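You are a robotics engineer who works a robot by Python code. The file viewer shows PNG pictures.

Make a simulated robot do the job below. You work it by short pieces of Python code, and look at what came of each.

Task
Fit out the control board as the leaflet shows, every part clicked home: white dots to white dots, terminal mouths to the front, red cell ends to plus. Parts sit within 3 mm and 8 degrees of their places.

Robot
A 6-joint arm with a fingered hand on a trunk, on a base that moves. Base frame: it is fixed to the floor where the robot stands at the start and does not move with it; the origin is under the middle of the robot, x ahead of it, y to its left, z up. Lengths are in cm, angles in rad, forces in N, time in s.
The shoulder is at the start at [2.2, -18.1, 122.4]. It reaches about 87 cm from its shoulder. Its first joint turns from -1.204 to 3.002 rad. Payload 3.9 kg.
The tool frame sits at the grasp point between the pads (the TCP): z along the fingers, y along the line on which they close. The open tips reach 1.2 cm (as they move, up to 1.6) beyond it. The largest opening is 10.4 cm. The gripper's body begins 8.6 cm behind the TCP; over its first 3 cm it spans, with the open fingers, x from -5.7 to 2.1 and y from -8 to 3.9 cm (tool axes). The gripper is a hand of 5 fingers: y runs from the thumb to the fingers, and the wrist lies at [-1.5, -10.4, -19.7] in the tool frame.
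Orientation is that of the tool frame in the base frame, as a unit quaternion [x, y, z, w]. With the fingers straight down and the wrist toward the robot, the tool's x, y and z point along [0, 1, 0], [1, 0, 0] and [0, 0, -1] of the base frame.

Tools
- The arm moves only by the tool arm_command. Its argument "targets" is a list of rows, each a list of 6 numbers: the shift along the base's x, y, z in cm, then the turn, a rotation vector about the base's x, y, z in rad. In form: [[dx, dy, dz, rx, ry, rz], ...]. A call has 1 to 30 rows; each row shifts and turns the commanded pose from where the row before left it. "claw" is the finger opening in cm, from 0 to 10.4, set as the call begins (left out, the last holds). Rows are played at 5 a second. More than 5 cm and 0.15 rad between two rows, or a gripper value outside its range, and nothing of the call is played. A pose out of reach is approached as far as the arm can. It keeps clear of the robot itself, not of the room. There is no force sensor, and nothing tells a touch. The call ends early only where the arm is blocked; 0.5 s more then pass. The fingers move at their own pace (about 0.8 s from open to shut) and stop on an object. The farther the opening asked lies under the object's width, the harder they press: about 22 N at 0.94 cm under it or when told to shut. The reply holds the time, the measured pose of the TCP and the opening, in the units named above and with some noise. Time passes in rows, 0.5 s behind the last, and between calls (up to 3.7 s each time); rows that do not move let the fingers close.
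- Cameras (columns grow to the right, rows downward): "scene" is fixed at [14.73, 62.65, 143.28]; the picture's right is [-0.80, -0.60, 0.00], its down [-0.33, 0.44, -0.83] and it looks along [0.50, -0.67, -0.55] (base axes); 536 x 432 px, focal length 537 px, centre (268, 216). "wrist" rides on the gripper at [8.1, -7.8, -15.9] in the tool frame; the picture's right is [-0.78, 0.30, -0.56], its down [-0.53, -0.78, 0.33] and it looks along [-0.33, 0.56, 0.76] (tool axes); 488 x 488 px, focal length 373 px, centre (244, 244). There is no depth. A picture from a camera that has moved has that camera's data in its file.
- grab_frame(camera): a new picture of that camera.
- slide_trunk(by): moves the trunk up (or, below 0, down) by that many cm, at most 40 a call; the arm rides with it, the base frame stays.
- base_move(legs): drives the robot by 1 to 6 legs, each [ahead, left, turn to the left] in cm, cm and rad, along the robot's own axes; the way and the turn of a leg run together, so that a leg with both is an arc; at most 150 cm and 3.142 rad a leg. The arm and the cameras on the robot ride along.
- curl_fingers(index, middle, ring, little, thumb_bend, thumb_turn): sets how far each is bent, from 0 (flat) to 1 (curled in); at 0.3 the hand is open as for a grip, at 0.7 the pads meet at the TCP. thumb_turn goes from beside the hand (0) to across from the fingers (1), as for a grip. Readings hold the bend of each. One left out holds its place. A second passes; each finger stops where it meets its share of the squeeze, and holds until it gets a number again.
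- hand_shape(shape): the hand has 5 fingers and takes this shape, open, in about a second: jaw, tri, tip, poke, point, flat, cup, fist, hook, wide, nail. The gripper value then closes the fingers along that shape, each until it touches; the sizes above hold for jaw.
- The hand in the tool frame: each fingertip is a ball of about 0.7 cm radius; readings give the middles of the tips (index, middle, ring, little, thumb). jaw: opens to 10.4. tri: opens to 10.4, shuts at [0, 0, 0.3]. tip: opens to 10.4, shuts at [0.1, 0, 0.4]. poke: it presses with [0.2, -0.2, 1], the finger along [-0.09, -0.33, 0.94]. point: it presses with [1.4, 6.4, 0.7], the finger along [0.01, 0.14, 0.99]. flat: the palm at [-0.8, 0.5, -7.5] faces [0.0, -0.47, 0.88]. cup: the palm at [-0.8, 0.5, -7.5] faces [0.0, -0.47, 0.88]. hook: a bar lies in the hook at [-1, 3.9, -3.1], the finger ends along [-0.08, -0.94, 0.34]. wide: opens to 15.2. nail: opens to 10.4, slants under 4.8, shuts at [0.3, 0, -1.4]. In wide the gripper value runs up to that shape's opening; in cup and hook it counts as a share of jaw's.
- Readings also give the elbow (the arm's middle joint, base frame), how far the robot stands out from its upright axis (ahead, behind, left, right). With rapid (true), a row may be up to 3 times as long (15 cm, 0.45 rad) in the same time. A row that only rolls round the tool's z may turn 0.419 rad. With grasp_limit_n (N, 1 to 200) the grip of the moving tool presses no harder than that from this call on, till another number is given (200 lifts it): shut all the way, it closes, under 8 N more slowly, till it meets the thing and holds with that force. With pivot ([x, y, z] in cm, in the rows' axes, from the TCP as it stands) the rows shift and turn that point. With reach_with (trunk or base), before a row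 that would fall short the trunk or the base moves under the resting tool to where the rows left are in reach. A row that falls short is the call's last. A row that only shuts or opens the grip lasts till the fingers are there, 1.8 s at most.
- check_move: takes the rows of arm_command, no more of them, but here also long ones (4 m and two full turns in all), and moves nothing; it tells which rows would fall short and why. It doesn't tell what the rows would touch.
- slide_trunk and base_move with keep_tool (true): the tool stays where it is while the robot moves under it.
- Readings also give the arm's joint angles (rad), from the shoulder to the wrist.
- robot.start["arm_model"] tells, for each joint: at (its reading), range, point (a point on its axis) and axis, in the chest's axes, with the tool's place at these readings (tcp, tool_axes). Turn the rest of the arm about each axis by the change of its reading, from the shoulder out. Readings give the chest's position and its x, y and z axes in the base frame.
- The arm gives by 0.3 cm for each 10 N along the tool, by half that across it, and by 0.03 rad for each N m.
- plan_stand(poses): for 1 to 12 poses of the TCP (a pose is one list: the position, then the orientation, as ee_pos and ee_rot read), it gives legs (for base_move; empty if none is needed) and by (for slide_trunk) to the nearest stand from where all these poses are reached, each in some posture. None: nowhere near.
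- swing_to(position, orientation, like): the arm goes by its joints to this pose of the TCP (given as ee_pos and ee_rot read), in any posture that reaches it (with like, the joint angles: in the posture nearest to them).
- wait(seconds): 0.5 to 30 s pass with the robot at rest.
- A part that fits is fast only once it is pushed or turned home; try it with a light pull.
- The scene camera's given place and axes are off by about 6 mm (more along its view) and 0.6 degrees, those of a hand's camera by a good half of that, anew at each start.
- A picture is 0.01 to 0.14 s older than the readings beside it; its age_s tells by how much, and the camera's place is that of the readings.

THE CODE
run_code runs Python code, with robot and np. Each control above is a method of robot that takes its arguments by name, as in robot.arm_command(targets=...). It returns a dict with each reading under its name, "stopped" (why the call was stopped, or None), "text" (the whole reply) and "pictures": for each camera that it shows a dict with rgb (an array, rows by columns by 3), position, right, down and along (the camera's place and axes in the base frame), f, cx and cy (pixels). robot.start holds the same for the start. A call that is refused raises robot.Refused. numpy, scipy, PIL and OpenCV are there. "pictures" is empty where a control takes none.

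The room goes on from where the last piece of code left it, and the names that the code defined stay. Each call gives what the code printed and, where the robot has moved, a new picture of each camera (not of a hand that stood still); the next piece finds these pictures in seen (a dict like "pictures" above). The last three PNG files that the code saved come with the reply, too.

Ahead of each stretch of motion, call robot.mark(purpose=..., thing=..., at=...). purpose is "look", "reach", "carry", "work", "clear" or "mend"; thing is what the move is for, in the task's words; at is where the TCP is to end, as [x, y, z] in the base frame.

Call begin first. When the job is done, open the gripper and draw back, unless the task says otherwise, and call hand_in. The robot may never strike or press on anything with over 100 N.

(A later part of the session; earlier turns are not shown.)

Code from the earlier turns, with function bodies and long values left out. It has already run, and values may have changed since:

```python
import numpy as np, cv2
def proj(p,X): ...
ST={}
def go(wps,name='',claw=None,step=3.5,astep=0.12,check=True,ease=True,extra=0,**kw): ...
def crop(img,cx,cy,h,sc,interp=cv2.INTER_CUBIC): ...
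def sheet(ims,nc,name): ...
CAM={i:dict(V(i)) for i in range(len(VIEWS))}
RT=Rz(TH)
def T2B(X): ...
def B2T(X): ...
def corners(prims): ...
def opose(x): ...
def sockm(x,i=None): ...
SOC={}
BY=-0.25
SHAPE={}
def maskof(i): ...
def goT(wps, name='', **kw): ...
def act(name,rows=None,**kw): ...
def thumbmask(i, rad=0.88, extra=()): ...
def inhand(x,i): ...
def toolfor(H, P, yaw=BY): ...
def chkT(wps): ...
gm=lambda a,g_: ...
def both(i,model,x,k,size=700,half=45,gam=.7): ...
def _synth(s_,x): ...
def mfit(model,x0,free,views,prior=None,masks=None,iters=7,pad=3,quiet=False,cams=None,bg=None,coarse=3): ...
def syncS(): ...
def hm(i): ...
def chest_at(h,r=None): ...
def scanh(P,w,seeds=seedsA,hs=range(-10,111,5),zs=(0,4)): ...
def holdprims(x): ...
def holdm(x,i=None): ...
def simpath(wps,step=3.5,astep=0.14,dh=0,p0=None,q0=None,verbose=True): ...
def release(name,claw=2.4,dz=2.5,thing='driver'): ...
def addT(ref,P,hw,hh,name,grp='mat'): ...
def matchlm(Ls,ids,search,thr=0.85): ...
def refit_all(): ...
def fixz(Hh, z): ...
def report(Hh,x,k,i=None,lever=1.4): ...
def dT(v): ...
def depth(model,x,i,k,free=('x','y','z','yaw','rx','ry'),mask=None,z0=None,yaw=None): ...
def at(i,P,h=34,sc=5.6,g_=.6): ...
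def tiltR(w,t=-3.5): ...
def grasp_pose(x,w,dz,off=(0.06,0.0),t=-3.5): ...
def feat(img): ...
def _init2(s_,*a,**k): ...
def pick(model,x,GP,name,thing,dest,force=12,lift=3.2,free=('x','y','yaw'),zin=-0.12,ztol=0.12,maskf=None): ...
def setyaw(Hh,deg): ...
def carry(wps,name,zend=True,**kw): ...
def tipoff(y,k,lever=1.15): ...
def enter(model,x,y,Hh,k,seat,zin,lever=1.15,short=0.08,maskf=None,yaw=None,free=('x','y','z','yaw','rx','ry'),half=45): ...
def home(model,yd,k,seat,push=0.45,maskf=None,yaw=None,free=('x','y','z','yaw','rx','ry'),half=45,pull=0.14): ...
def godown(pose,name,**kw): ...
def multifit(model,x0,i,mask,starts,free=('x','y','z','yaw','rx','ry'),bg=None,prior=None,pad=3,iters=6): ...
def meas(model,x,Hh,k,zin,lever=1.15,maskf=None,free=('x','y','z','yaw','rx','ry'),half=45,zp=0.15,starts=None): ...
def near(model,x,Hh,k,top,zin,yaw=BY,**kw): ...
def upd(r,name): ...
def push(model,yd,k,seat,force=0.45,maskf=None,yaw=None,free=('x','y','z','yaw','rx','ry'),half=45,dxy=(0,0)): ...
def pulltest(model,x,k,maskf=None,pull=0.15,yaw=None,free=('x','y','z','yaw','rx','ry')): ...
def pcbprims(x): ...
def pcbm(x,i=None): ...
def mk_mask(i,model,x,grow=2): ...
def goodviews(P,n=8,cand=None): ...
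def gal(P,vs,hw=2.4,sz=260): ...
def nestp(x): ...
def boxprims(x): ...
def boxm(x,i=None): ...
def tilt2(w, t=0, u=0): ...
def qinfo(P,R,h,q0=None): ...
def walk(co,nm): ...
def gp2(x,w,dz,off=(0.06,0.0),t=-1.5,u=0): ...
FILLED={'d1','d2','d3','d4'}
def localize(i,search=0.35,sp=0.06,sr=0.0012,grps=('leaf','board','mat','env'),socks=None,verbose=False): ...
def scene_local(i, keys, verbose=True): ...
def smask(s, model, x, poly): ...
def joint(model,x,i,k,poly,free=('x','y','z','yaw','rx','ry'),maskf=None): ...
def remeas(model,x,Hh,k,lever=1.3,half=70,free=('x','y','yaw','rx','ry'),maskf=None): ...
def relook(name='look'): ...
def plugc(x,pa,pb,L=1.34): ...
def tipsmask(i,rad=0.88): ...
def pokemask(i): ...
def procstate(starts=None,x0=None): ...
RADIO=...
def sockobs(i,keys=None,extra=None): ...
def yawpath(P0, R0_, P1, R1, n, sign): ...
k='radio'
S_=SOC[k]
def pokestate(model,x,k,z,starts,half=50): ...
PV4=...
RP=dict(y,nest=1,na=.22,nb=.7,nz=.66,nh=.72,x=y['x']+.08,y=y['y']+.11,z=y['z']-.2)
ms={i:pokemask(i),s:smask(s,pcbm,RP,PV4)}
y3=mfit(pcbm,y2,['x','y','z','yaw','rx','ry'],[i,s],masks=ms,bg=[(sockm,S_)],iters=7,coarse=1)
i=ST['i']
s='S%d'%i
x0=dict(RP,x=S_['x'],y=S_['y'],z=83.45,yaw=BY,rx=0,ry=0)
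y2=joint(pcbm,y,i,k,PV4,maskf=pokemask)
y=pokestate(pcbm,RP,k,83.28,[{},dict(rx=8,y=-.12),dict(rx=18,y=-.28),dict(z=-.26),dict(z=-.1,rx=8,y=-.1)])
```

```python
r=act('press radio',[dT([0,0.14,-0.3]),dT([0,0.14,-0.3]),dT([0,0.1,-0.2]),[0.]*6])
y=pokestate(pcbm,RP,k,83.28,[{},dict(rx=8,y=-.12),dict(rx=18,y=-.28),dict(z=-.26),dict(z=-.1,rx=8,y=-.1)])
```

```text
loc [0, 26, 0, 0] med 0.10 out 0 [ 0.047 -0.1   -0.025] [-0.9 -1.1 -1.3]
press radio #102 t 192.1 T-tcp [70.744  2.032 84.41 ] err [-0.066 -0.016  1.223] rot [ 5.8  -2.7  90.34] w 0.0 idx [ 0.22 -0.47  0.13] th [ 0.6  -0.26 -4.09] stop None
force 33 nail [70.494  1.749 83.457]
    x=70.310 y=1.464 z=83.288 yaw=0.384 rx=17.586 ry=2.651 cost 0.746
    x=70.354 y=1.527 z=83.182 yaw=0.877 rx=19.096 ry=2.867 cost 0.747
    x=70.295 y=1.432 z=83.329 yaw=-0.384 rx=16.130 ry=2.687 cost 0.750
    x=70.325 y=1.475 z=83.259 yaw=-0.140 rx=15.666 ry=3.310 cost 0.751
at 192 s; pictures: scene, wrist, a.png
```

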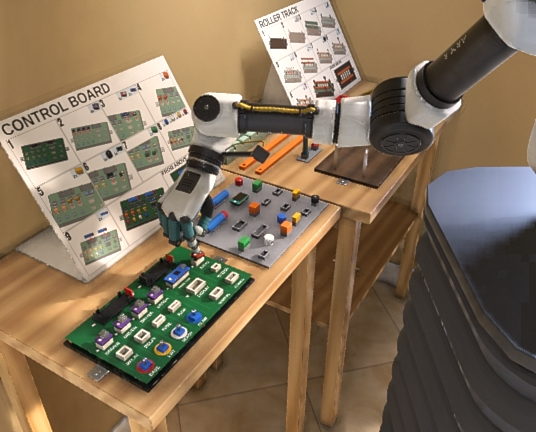

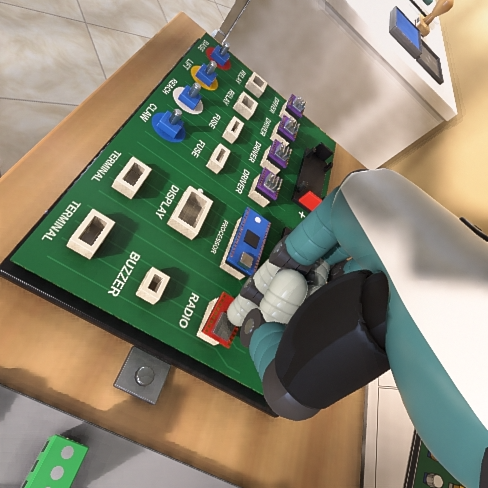

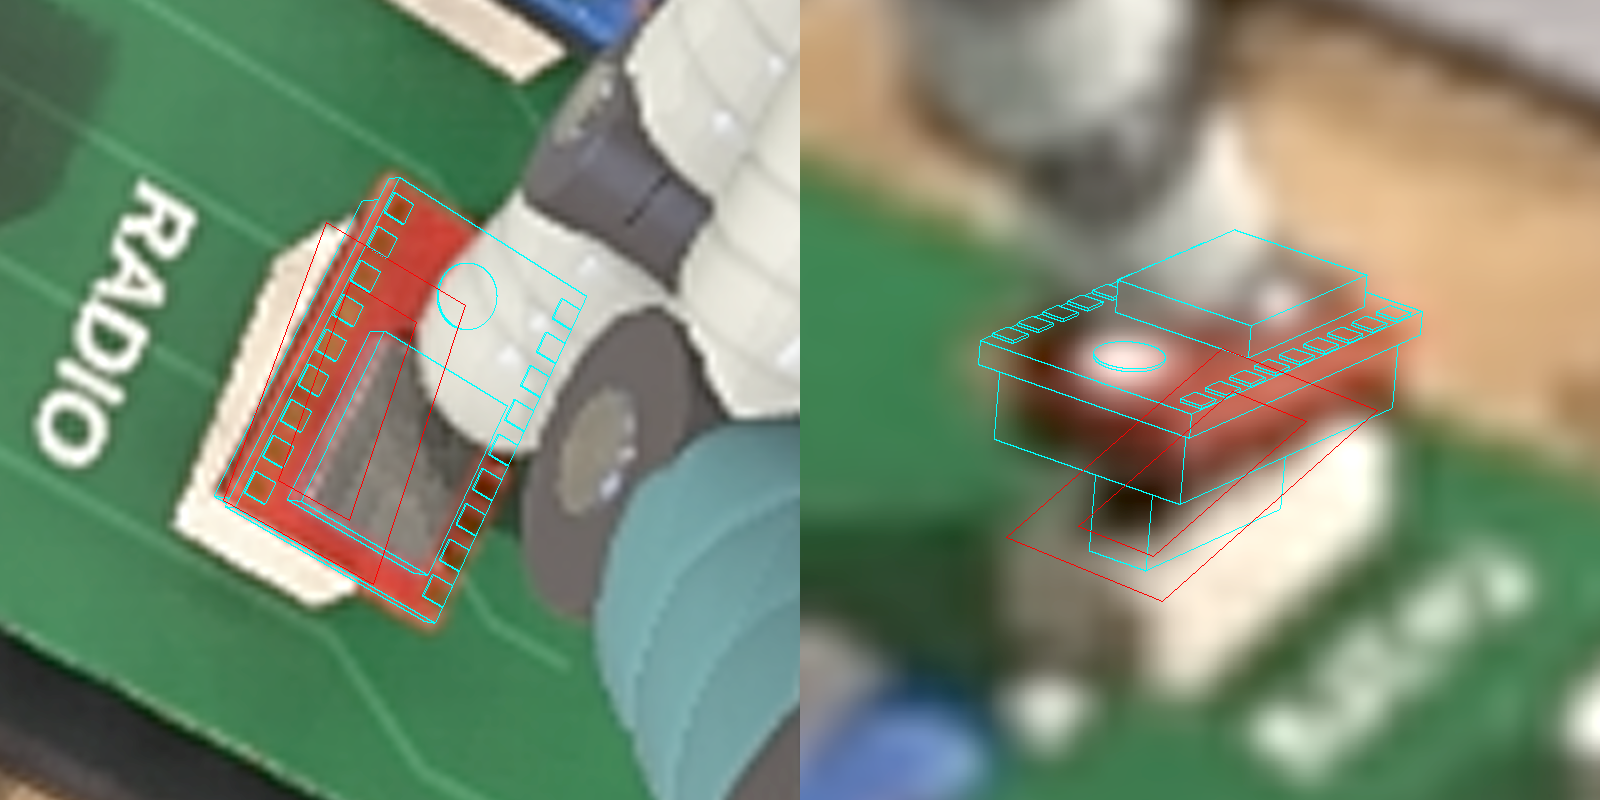

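```python
RJ=dict(RP,x=70.29,y=1.46,z=83.29,yaw=0.3,rx=18.5,ry=1.8)
GP=gp2(RJ,0.0,0.0,off=(0.05,0.1),t=-2.5,u=18.0);GP=(GP[0]-B2T(GP[1]@np.array([0,0,0.28])),GP[1]);print(GP[0],qinfo(*GP,38.3))
robot.mark(purpose='mend',thing='radio',at=T2B(GP[0]).tolist())
p0=B2T(ST['p']);hov=GP[0]+[0,-0.3,2.7]
wps=[(p0+[0,-0.2,0.9],ST['R']),(p0+[0,-0.2,1.8],ST['R']),(hov,GP[1])];Q=simpath(wps,astep=.145)
ST['dp0']=-RT@np.array([-0.18,-0.07,0.23])
r=go([(T2B(p)+ST['dp0'],R_@ST['R'].T@ST['cR']) for p,R_ in wps],'rehover radio',astep=.145)
r=upd(robot.hand_shape(shape='tip'),'tip');i=ST['i'];scene_local(i,['disp','t1','f2','f1'],False)
y=multifit(pcbm,RJ,i,thumbmask(i),[{},dict(rx=-3)],bg=[(sockm,S_)],prior={'z':0.03,'yaw':1})
sheet([both(i,pcbm,y,k,800,45),both('S%d'%i,pcbm,y,k,800,12)],2,'a.png')
```

```text
[70.178  1.327 83.536] ([-0.17, 0.43, 1.69, 0.19, -0.79, 0.83], 'lim 0.83 (j3)', 'body 0.41', 'sig 0.39')
rows 13 sig 0.28 lim 0.66 body 0.47 maxstep 0.21 end [-0.192  0.49   1.775  0.211 -0.855  0.878]
  loc [42, 13, 1, 0] med 0.05 out 2 [-0.033 -0.023  0.039] [-0.5  1.  -1.2]
rehover radio #103 t 195.7 T-tcp [70.175  1.142 86.253] err [-0.183  0.045  0.247] rot [17.83 -2.2  -0.48] w 0.0 idx [ 0.26 -0.11  0.33] th [ 0.6  -0.26 -4.09] stop None
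  loc [42, 11, 1, 0] med 0.05 out 1 [-0.032 -0.016  0.032] [-0.5  0.7 -1. ]
tip #104 t 196.6 T-tcp [70.17   1.15  86.237] err [-0.188  0.052  0.23 ] rot [17.84 -2.2  -0.46] w 9.51 idx [0.05 5.61 0.32] th [ 0.   -5.6   0.32] stop None
    x=70.292 y=1.432 z=83.329 yaw=-1.263 rx=16.710 ry=0.856 cost 1.033
    x=70.294 y=1.430 z=83.318 yaw=-1.116 rx=16.786 ry=0.701 cost 1.037
at 197 s; pictures: scene, wrist, a.png
```

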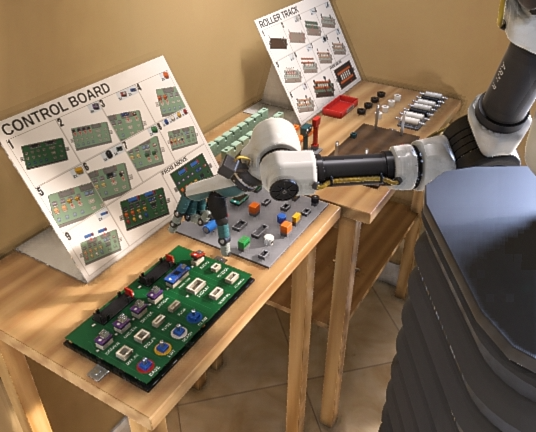

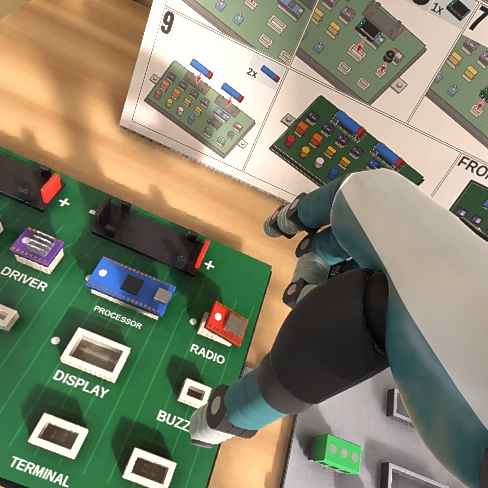

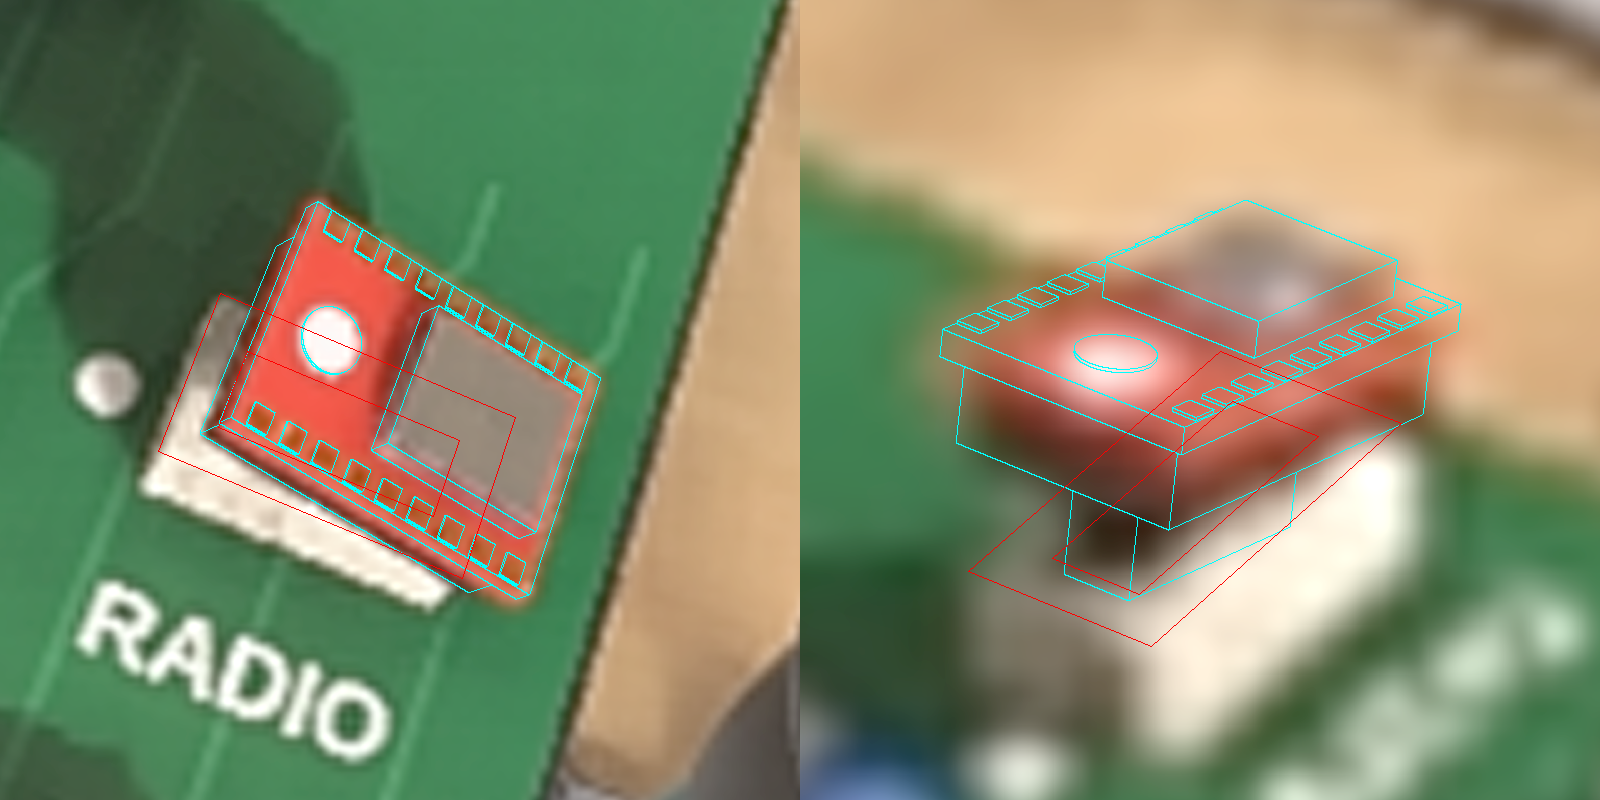

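```python
s='S%d'%i
RJ=mfit(pcbm,dict(y,nest=1,na=.22,nb=.7),['x','y','z','yaw','rx','ry'],[i,s],masks={i:thumbmask(i)},bg=[(sockm,S_)],iters=7,coarse=1)
y2=joint(pcbm,RJ,i,k,[[-1.6,1.9,-1.2],[1.6,1.9,0],[1.6,-1.9,.3],[-1.6,-1.9,-.8]]);RJ=y2
mfit(pcbm,RJ,['a','b','hb','i','tp','na','nb'],[i,s],masks={i:thumbmask(i)},bg=[(sockm,S_)],iters=5,coarse=0)
GP=gp2(RJ,RJ['yaw'],0.0,off=(0.06,0.1),t=-2.8,u=RJ['rx']);GP=(GP[0]-B2T(GP[1]@np.array([0,0,0.27])),GP[1]);print(GP[0])
r=goT([(GP[0]+[0,-0.3,1.9],GP[1]),(GP[0]+[0,-0.1,0.9],GP[1]),GP],'at radio',claw=2.4,step=0.7,extra=1)
i=ST['i'];y=mfit(pcbm,RJ,['x','y'],[i],masks={i:thumbmask(i)},bg=[(sockm,S_)],iters=4);print(inhand(RJ,i)[0],inhand(y,i)[0])
sheet([both(i,pcbm,y,k,800,55),both('S%d'%i,pcbm,y,k,800,16)],2,'a.png')
```

```text
x=70.243 y=1.446 z=83.429 yaw=-1.379 rx=16.556 ry=0.009 rms 11.1 [104, 'S104']
  two rays [70.305  1.426 83.289] [array([0.1, 0. ]), array([-0. , -0.2])]
x=70.306 y=1.425 yaw=-1.429 rx=16.679 ry=0.386 rms 11.5 [104]
a=0.828 b=1.208 hb=0.575 i=0.073 tp=0.296 na=0.382 nb=0.610 rms 10.8 [104, 'S104']
[70.19   1.294 83.526]
  loc [41, 11, 1, 0] med 0.05 out 1 [ 0.002 -0.039 -0.014] [-0.7  0.2 -0.9]
at radio #105 t 198.5 T-tcp [70.255  1.38  83.588] err [-0.123  0.138  0.292] rot [16.79 -3.   -1.57] w 2.44 idx [0.08 1.79 0.34] th [ 0.03 -2.02  0.23] stop None
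x=70.314 y=1.422 rms 12.7 [105]
[-0.043  0.035  0.301] [-0.045  0.043  0.3  ]
at 199 s; pictures: scene, wrist, a.png
```

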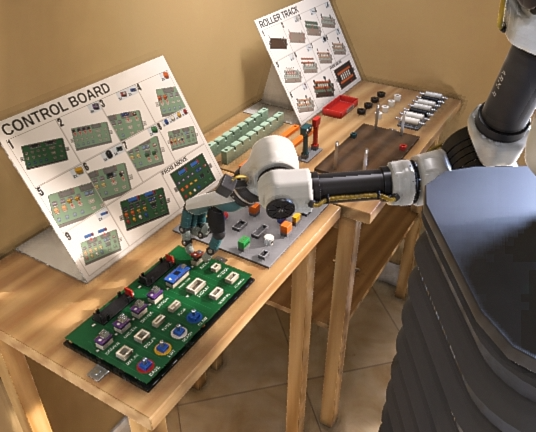

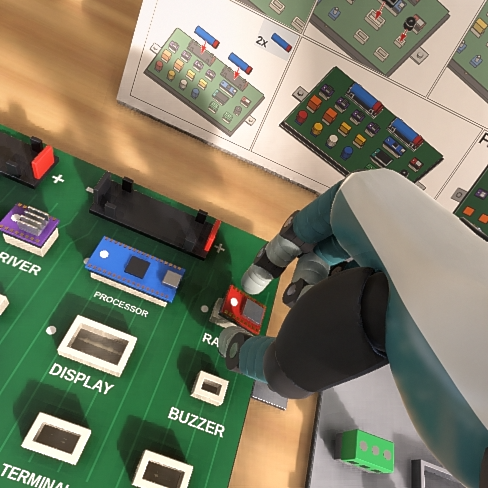

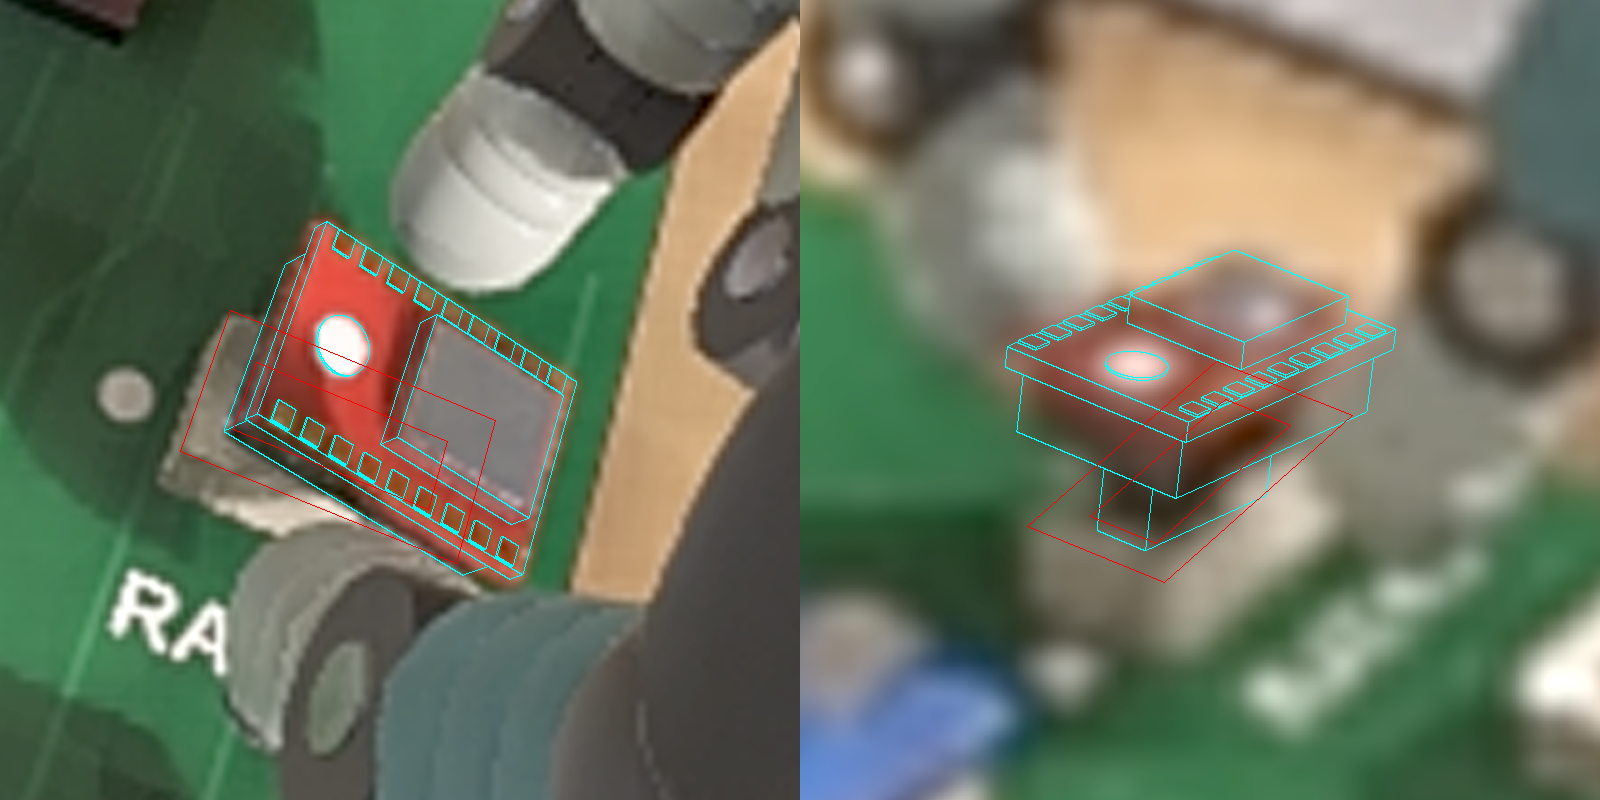

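```python
Hr=inhand(y,i);RADIO.update(nest=0)
robot.mark(purpose='carry',thing='radio',at=T2B([70.2,1.74,84.2]).tolist())
rows=[dT([0,0,-0.05]),[0.]*6,dT([0,-0.04,0.3]),dT([0,0,0.5])]
r=robot.arm_command(targets=rows,claw=0.0,grasp_limit_n=9);ST['cp']=ST['cp']+np.sum(rows,0)[:3];print(r['width'],r['fingertips'][0],r['fingertips'][4])
ST['p']=ST['p']+np.sum(rows,0)[:3]
Pn=toolfor((Hr[0]-[0,0,.06],Hr[1]),[S_['x'],S_['y'],83.98],BY)
r=goT([Pn],'upright radio',step=0.4,astep=0.09,extra=1);ST['ez']=ST['p'][2]-ST['cp'][2]
i=ST['i'];scene_local(i,['disp','t1','f2','f1'],False)
y,Hr=meas(pcbm,RADIO,(Hr[0]-[0,0,.06],Hr[1]),k,None,half=50,zp=0.06,lever=1.3,starts=[{},dict(rx=4),dict(rx=-4),dict(ry=4)])
```

```text
1.11 [0.25, 0.5, 0.17] [0.08, -0.75, 0.1]
  loc [41, 13, 0, 0] med 0.07 out 0 [-0.033  0.007 -0.068] [ 0.4 -1.5  1.3]
upright radio #106 t 202.2 T-tcp [70.269  1.723 84.513] err [-0.057  0.077  0.588] rot [ 0.41 -3.43 -0.25] w 0.87 idx [0.25 0.5  0.17] th [-0.02 -0.71  0.16] stop None
    x=70.059 y=1.762 z=84.243 yaw=2.342 rx=24.113 ry=0.350 cost 1.648
    x=70.205 y=1.677 z=84.143 yaw=3.281 rx=19.116 ry=8.004 cost 1.745
    x=70.165 y=1.707 z=84.273 yaw=2.481 rx=15.750 ry=12.671 cost 1.787
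    x=70.073 y=1.770 z=84.353 yaw=-0.034 rx=7.512 ry=21.863 cost 1.860
  in hand [ 0.037 -0.225  0.257] [23.75   4.279  1.757]
  part at 70.059 1.762 84.243  tip off -0.229 0.553  rx 24.1 ry 0.4 yaw 2.3
at 202 s; pictures: scene, wrist, a.png
```

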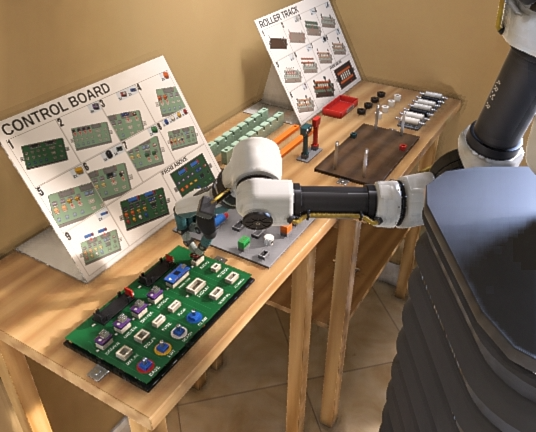

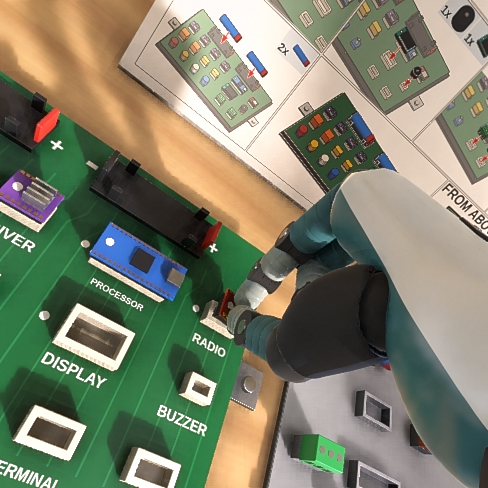

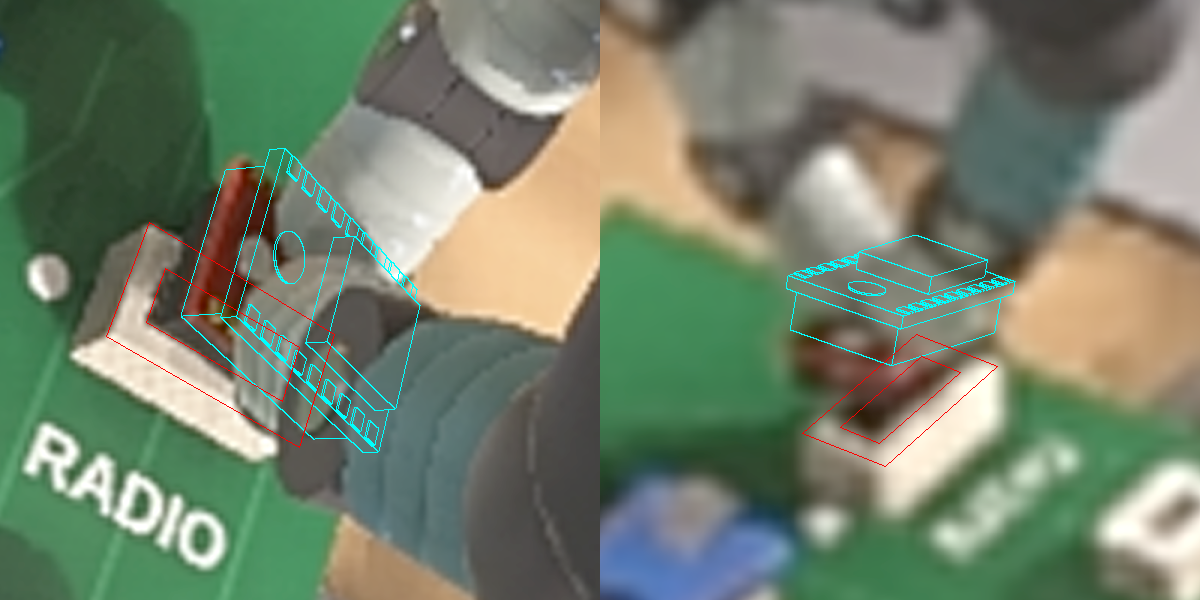

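```python
s='S%d'%i
m=np.zeros((488,488),np.uint8);mc=np.array(proj(CAM[i],corners(pcbm(y)[2])@opose(y)[1].T+opose(y)[0]));mc=(mc.min(0)+mc.max(0))/2
cv2.fillPoly(m,[np.round(np.array([[345,100],[285,190],[278,240],[280,262],[245,290],[232,350],[240,400],[275,440],[285,500],[600,600],[600,0],[400,0]])/6+mc-50).astype(np.int32)],1)
x0=dict(RJ,x=70.28,y=1.3,z=83.3,rx=25,ry=0,yaw=0)
y=multifit(pcbm,x0,i,m,[{},dict(rx=8,y=-.2),dict(rx=16,y=-.4),dict(rx=-7,y=.13),dict(rx=8,y=-.2,z=.2),dict(rx=20,y=-.5,z=.1),dict(rx=10,y=0,z=.2)],bg=[(sockm,S_)],prior={'z':0.1,'yaw':2,'x':.05,'ry':2})
print(np.round(plugc(y,.25,.75,1.38),2).tolist(),np.round(plugc(y,.7,1.1,.6),2).tolist())
sheet([both(i,pcbm,y,k,800,40),both(s,pcbm,y,k,800,14),gm(crop(CAM[i]['rgb'],228,315,32,800/64),.6),at(s,[70.26,1.6,83.2],14,800/28,.6)],2,'a.png')
```

```text
x=70.392 y=1.528 z=83.466 yaw=-0.447 rx=8.544 ry=4.117 cost 1.250
    x=70.311 y=1.547 z=83.715 yaw=0.832 rx=6.938 ry=4.737 cost 1.478
    x=70.384 y=1.209 z=83.577 yaw=-2.589 rx=20.509 ry=0.962 cost 2.290
    x=70.317 y=1.108 z=83.499 yaw=-2.293 rx=29.275 ry=-2.787 cost 2.447
[[-0.23, -0.75, -0.31], [-0.2, 0.74, -0.08], [0.27, -0.75, -0.34], [0.3, 0.73, -0.12]] [[-0.63, -1.21, 0.44], [-0.59, 0.97, 0.77], [0.77, -1.22, 0.34], [0.81, 0.96, 0.67]]
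at 202 s; pictures: a.png
```

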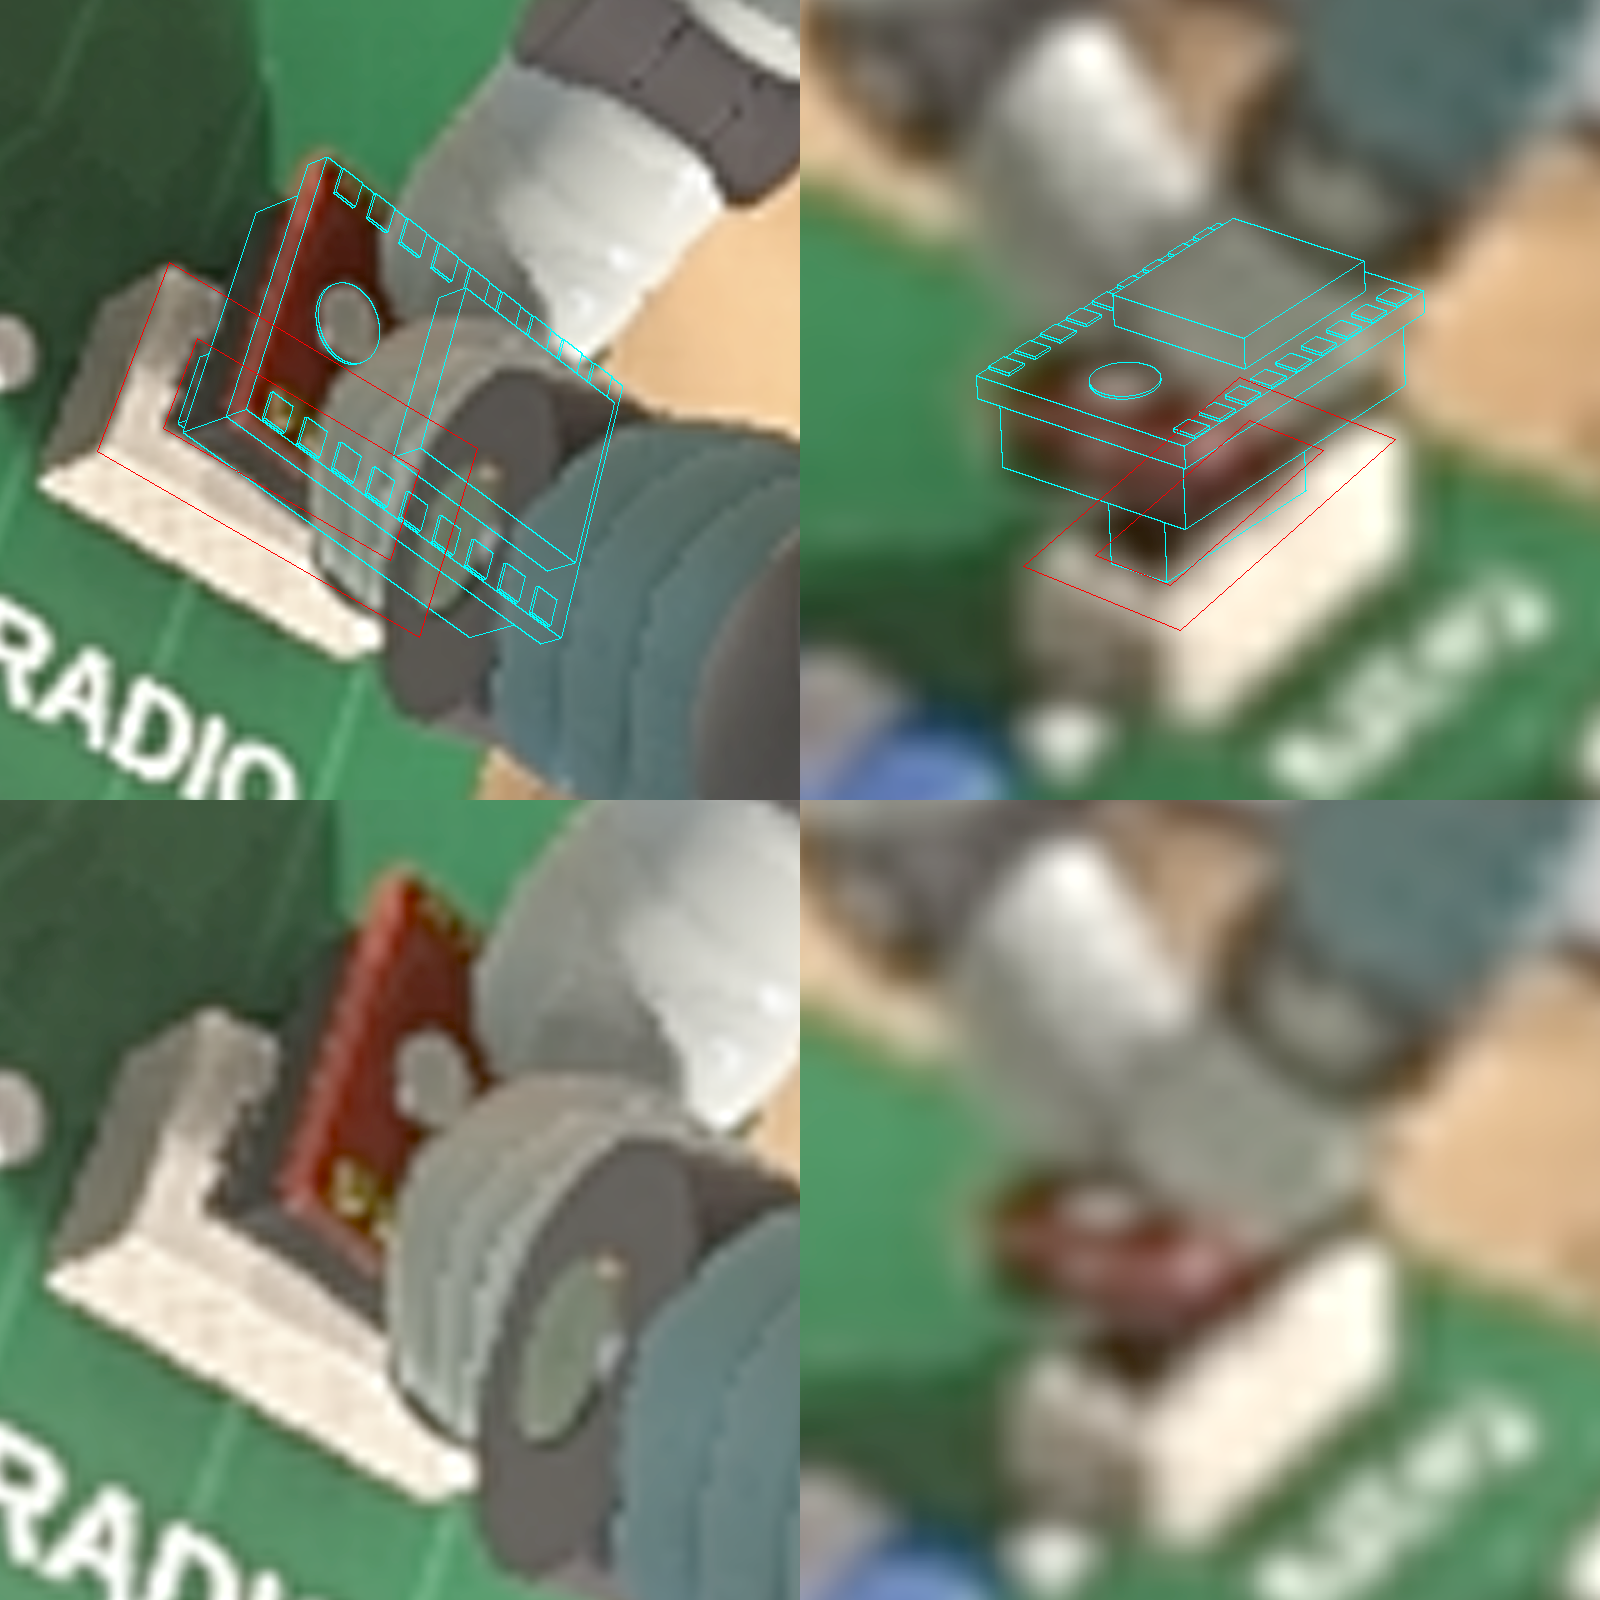

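```python
ST['ez']=0.27;RL=dict(y)
robot.mark(purpose='work',thing='radio',at=(ST['p']+T2B([-0.08,0.2,-0.5])).tolist())
r=act('level radio',[dT([-0.05,0.1,-0.05]),dT([-0.04,0.1,-0.15]),[0.]*6])
def tipstate(model,x0,k,starts,half=40,m=None):
    i=ST['i'];S_=SOC[k];print('force %.0f'%((ST['p'][2]-ST['cp'][2]-ST['ez'])/0.03));scene_local(i,['disp','t1','f2','f1'],False)
    y=multifit(model,x0,i,tipsmask(i,.8) if m is None else m,starts,bg=[(sockm,S_)],prior={'z':0.05,'yaw':1,'ry':2})
    print(np.round(plugc(y,S_['a']-.05,S_['b']-.05,1.38),2).tolist())
    sheet([both(i,model,y,k,800,half),both('S%d'%i,model,y,k,800,half*.35)],2,'a.png');return y
y=tipstate(pcbm,dict(RL,x=S_['x']+.05,y=S_['y'],rx=0,ry=2),k,[{},dict(rx=5,y=-.12),dict(rx=9,y=-.2),dict(z=-.45),dict(rx=-5,y=.12)],m=m)
```

```text
loc [41, 12, 1, 0] med 0.06 out 1 [-0.001 -0.03  -0.032] [0.3 1.5 0.6]
level radio #107 t 203.4 T-tcp [70.228  1.747 84.506] err [-0.008 -0.099  0.78 ] rot [ 0.19 -3.65 -0.28] w 0.91 idx [0.16 0.59 0.2 ] th [-0.02 -0.71  0.16] stop None
force 17
    x=70.370 y=1.569 z=83.487 yaw=-0.189 rx=9.433 ry=3.476 cost 1.202
    x=70.396 y=1.550 z=83.450 yaw=-0.218 rx=8.592 ry=2.865 cost 1.216
    x=70.370 y=1.570 z=83.494 yaw=-0.530 rx=8.258 ry=3.074 cost 1.216
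    x=70.394 y=1.539 z=83.435 yaw=-0.672 rx=9.599 ry=4.490 cost 1.236
[[-0.22, -0.67, -0.3], [-0.2, 0.79, -0.05], [0.26, -0.68, -0.32], [0.28, 0.79, -0.08]]
at 203 s; pictures: scene, wrist, a.png
```

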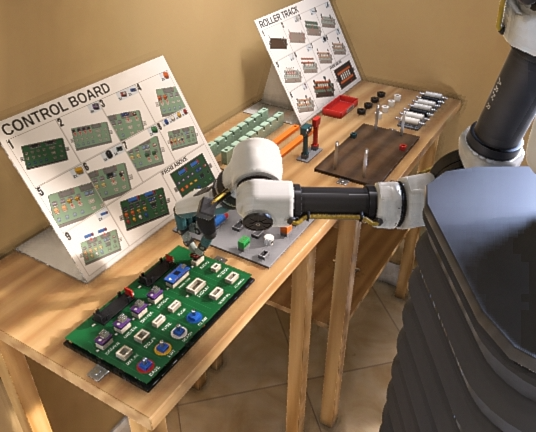

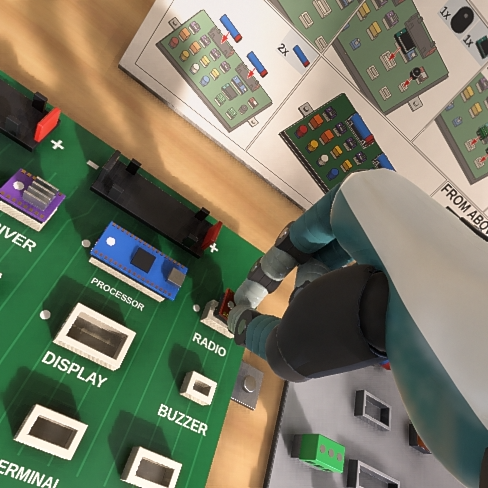

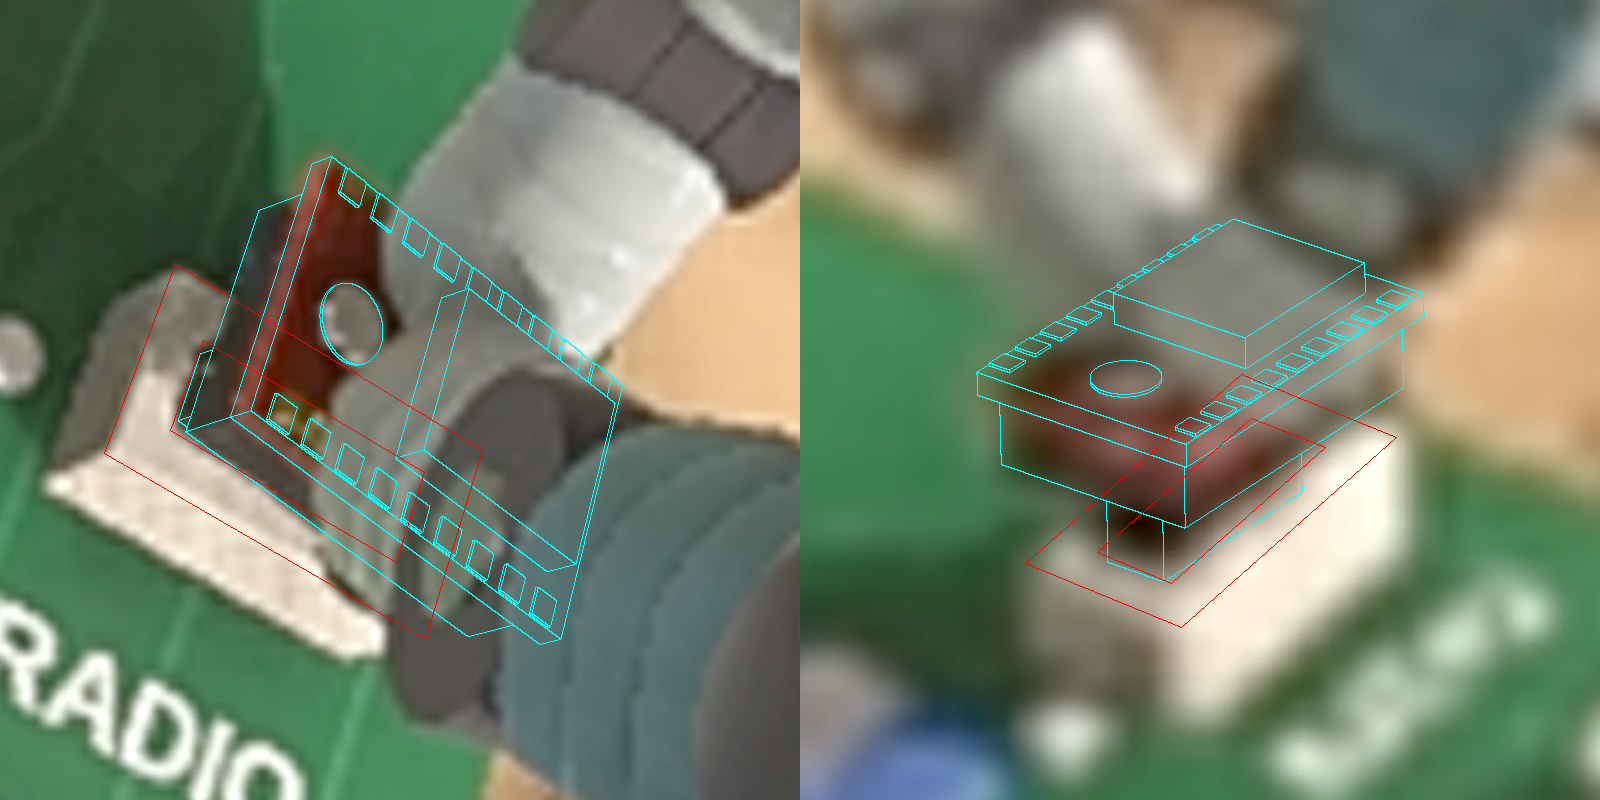

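```python
r=act('press radio',[dT([0,-0.06,-0.25]),dT([0,0,-0.27]),[0.]*6])
y=tipstate(pcbm,dict(RL,x=S_['x']+.05,y=S_['y'],rx=0,ry=2),k,[{},dict(rx=5,y=-.12),dict(rx=9,y=-.2),dict(z=-.45,x=-.05,ry=-2),dict(rx=-5,y=.12)],m=m)
```

```text
loc [38, 13, 1, 0] med 0.07 out 1 [0.043 0.027 0.067] [ 0.1  0.5 -1.2]
press radio #108 t 204.5 T-tcp [70.227  1.956 84.038] err [-0.009  0.17   0.832] rot [ 0.38 -3.64 -0.2 ] w 1.14 idx [0.23 0.51 0.15] th [ 0.02 -0.86  0.12] stop None
force 19
    x=70.272 y=1.729 z=83.058 yaw=0.523 rx=-1.871 ry=0.580 cost 1.041
    x=70.117 y=1.854 z=83.363 yaw=0.253 rx=-3.900 ry=2.081 cost 1.056
    x=70.127 y=1.850 z=83.371 yaw=0.373 rx=-5.552 ry=1.950 cost 1.067
    x=69.957 y=1.778 z=83.431 yaw=-0.562 rx=20.865 ry=1.670 cost 1.812
[[-0.23, -0.8, -0.61], [-0.25, 0.68, -0.66], [0.25, -0.79, -0.62], [0.23, 0.69, -0.67]]
at 205 s; pictures: scene, wrist, a.png
```

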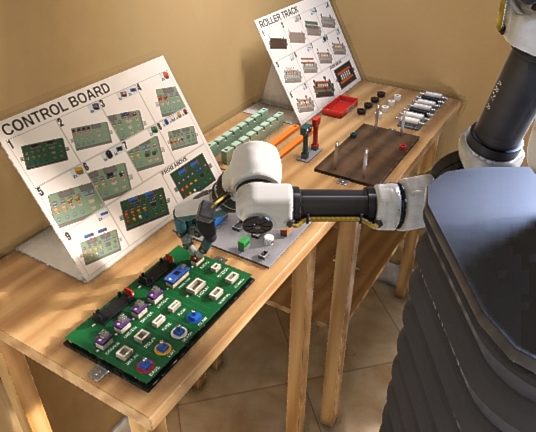

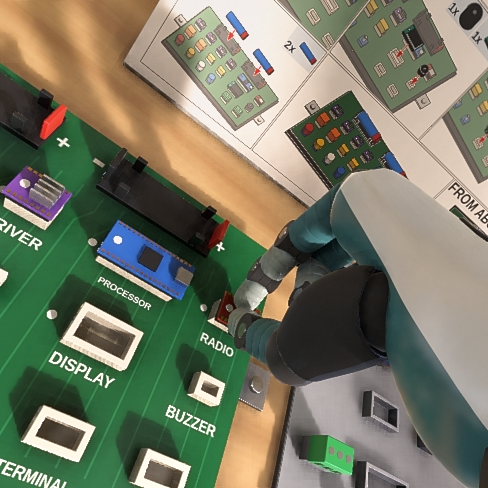

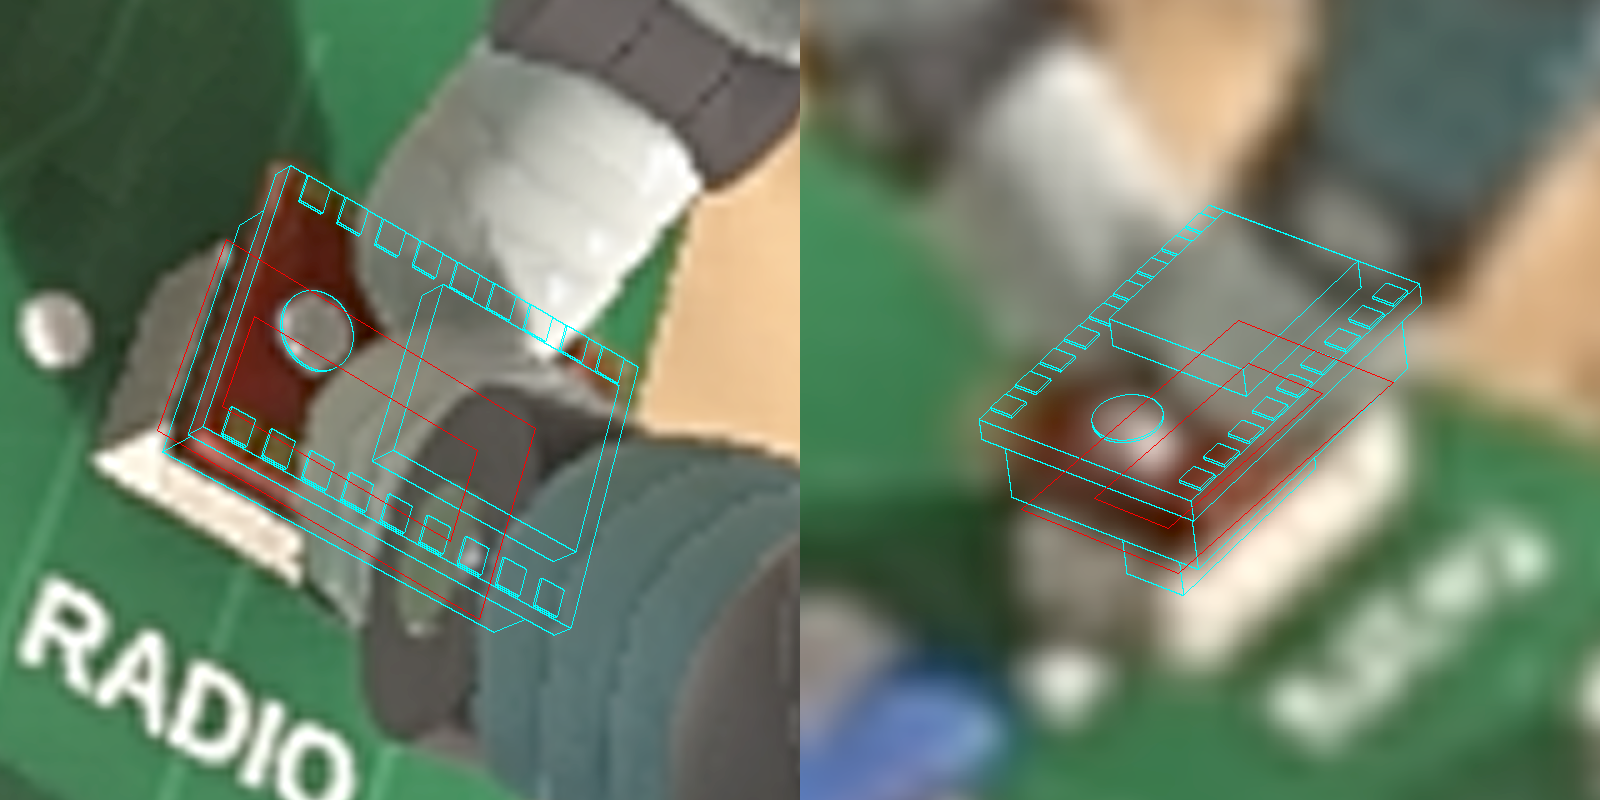

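```python
robot.mark(purpose='clear',thing='radio',at=(ST['p']+[0,0,2.2]).tolist())
r=act('clear radio',[dT([0,0,0.55]),dT([0,-0.1,0.9]),dT([0,-0.6,1.3])],claw=2.4);FILLED.add('radio');i=ST['i']
y=mfit(pcbm,dict(RADIO,x=S_['x'],y=S_['y'],z=83.04,yaw=BY,rx=0,ry=0),['x','y','z','yaw','rx','ry'],[i],masks={i:tipsmask(i)},bg=[(sockm,S_)],iters=5,prior={'z':.05})
sheet([both(i,pcbm,y,k,600,45),both('S%d'%i,pcbm,y,k,600,12)],2,'a.png')
def hm(i):
    m=maskof(i).copy()
    if not isinstance(i,str) and i>9:
        m|=tipsmask(i) if SHAPE.get(i)!='poke' else pokemask(i)
        cv2.circle(m,(245,310),32,1,-1)
    return m
PP2={'rB':[61.6,-15.2,82.2],'fA':[66.15,-27.6,82],'fB':[61.6,-19.3,82],'buzz':[61.5,-27.9,82]}
rows=[];SEL={}
for k_ in PP2:
    vs=goodviews(PP2[k_],60,[j for j in CAM if not isinstance(j,str)]);sel=[]
    for j in vs:
        if all(np.linalg.norm(CAM[j]['position']-CAM[q_]['position'])>3.5 for q_ in sel):sel.append(j)
    print(k_,sel);SEL[k_]=sel[:7];g=gal(PP2[k_],sel[:7],hw=2.0,sz=240);rows+=g+[np.zeros_like(g[0])]*(7-len(g))
sheet(rows,7,'b.png')
```

```text
loc [44, 15, 1, 0] med 0.07 out 1 [ 0.049 -0.03   0.007] [-0.8  0.7  1.4]
clear radio #109 t 205.6 T-tcp [70.264  1.252 86.241] err [0.028 0.166 0.285] rot [ 0.39 -3.21 -0.28] w 2.48 idx [-0.01  2.    0.4 ] th [ 0.02 -2.02  0.32] stop None
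x=70.269 y=1.734 z=83.035 yaw=1.423 rx=1.385 ry=-0.281 rms 11.1 [109]
rB [50, 52, 76, 0, 2, 1]
fA [21, 11, 76, 88, 0, 2, 1]
fB [50, 90, 35, 52, 76, 88, 0, 2, 1]
buzz [21, 50, 76, 88, 0, 2, 1]
at 206 s; pictures: scene, wrist, a.png, b.png
```

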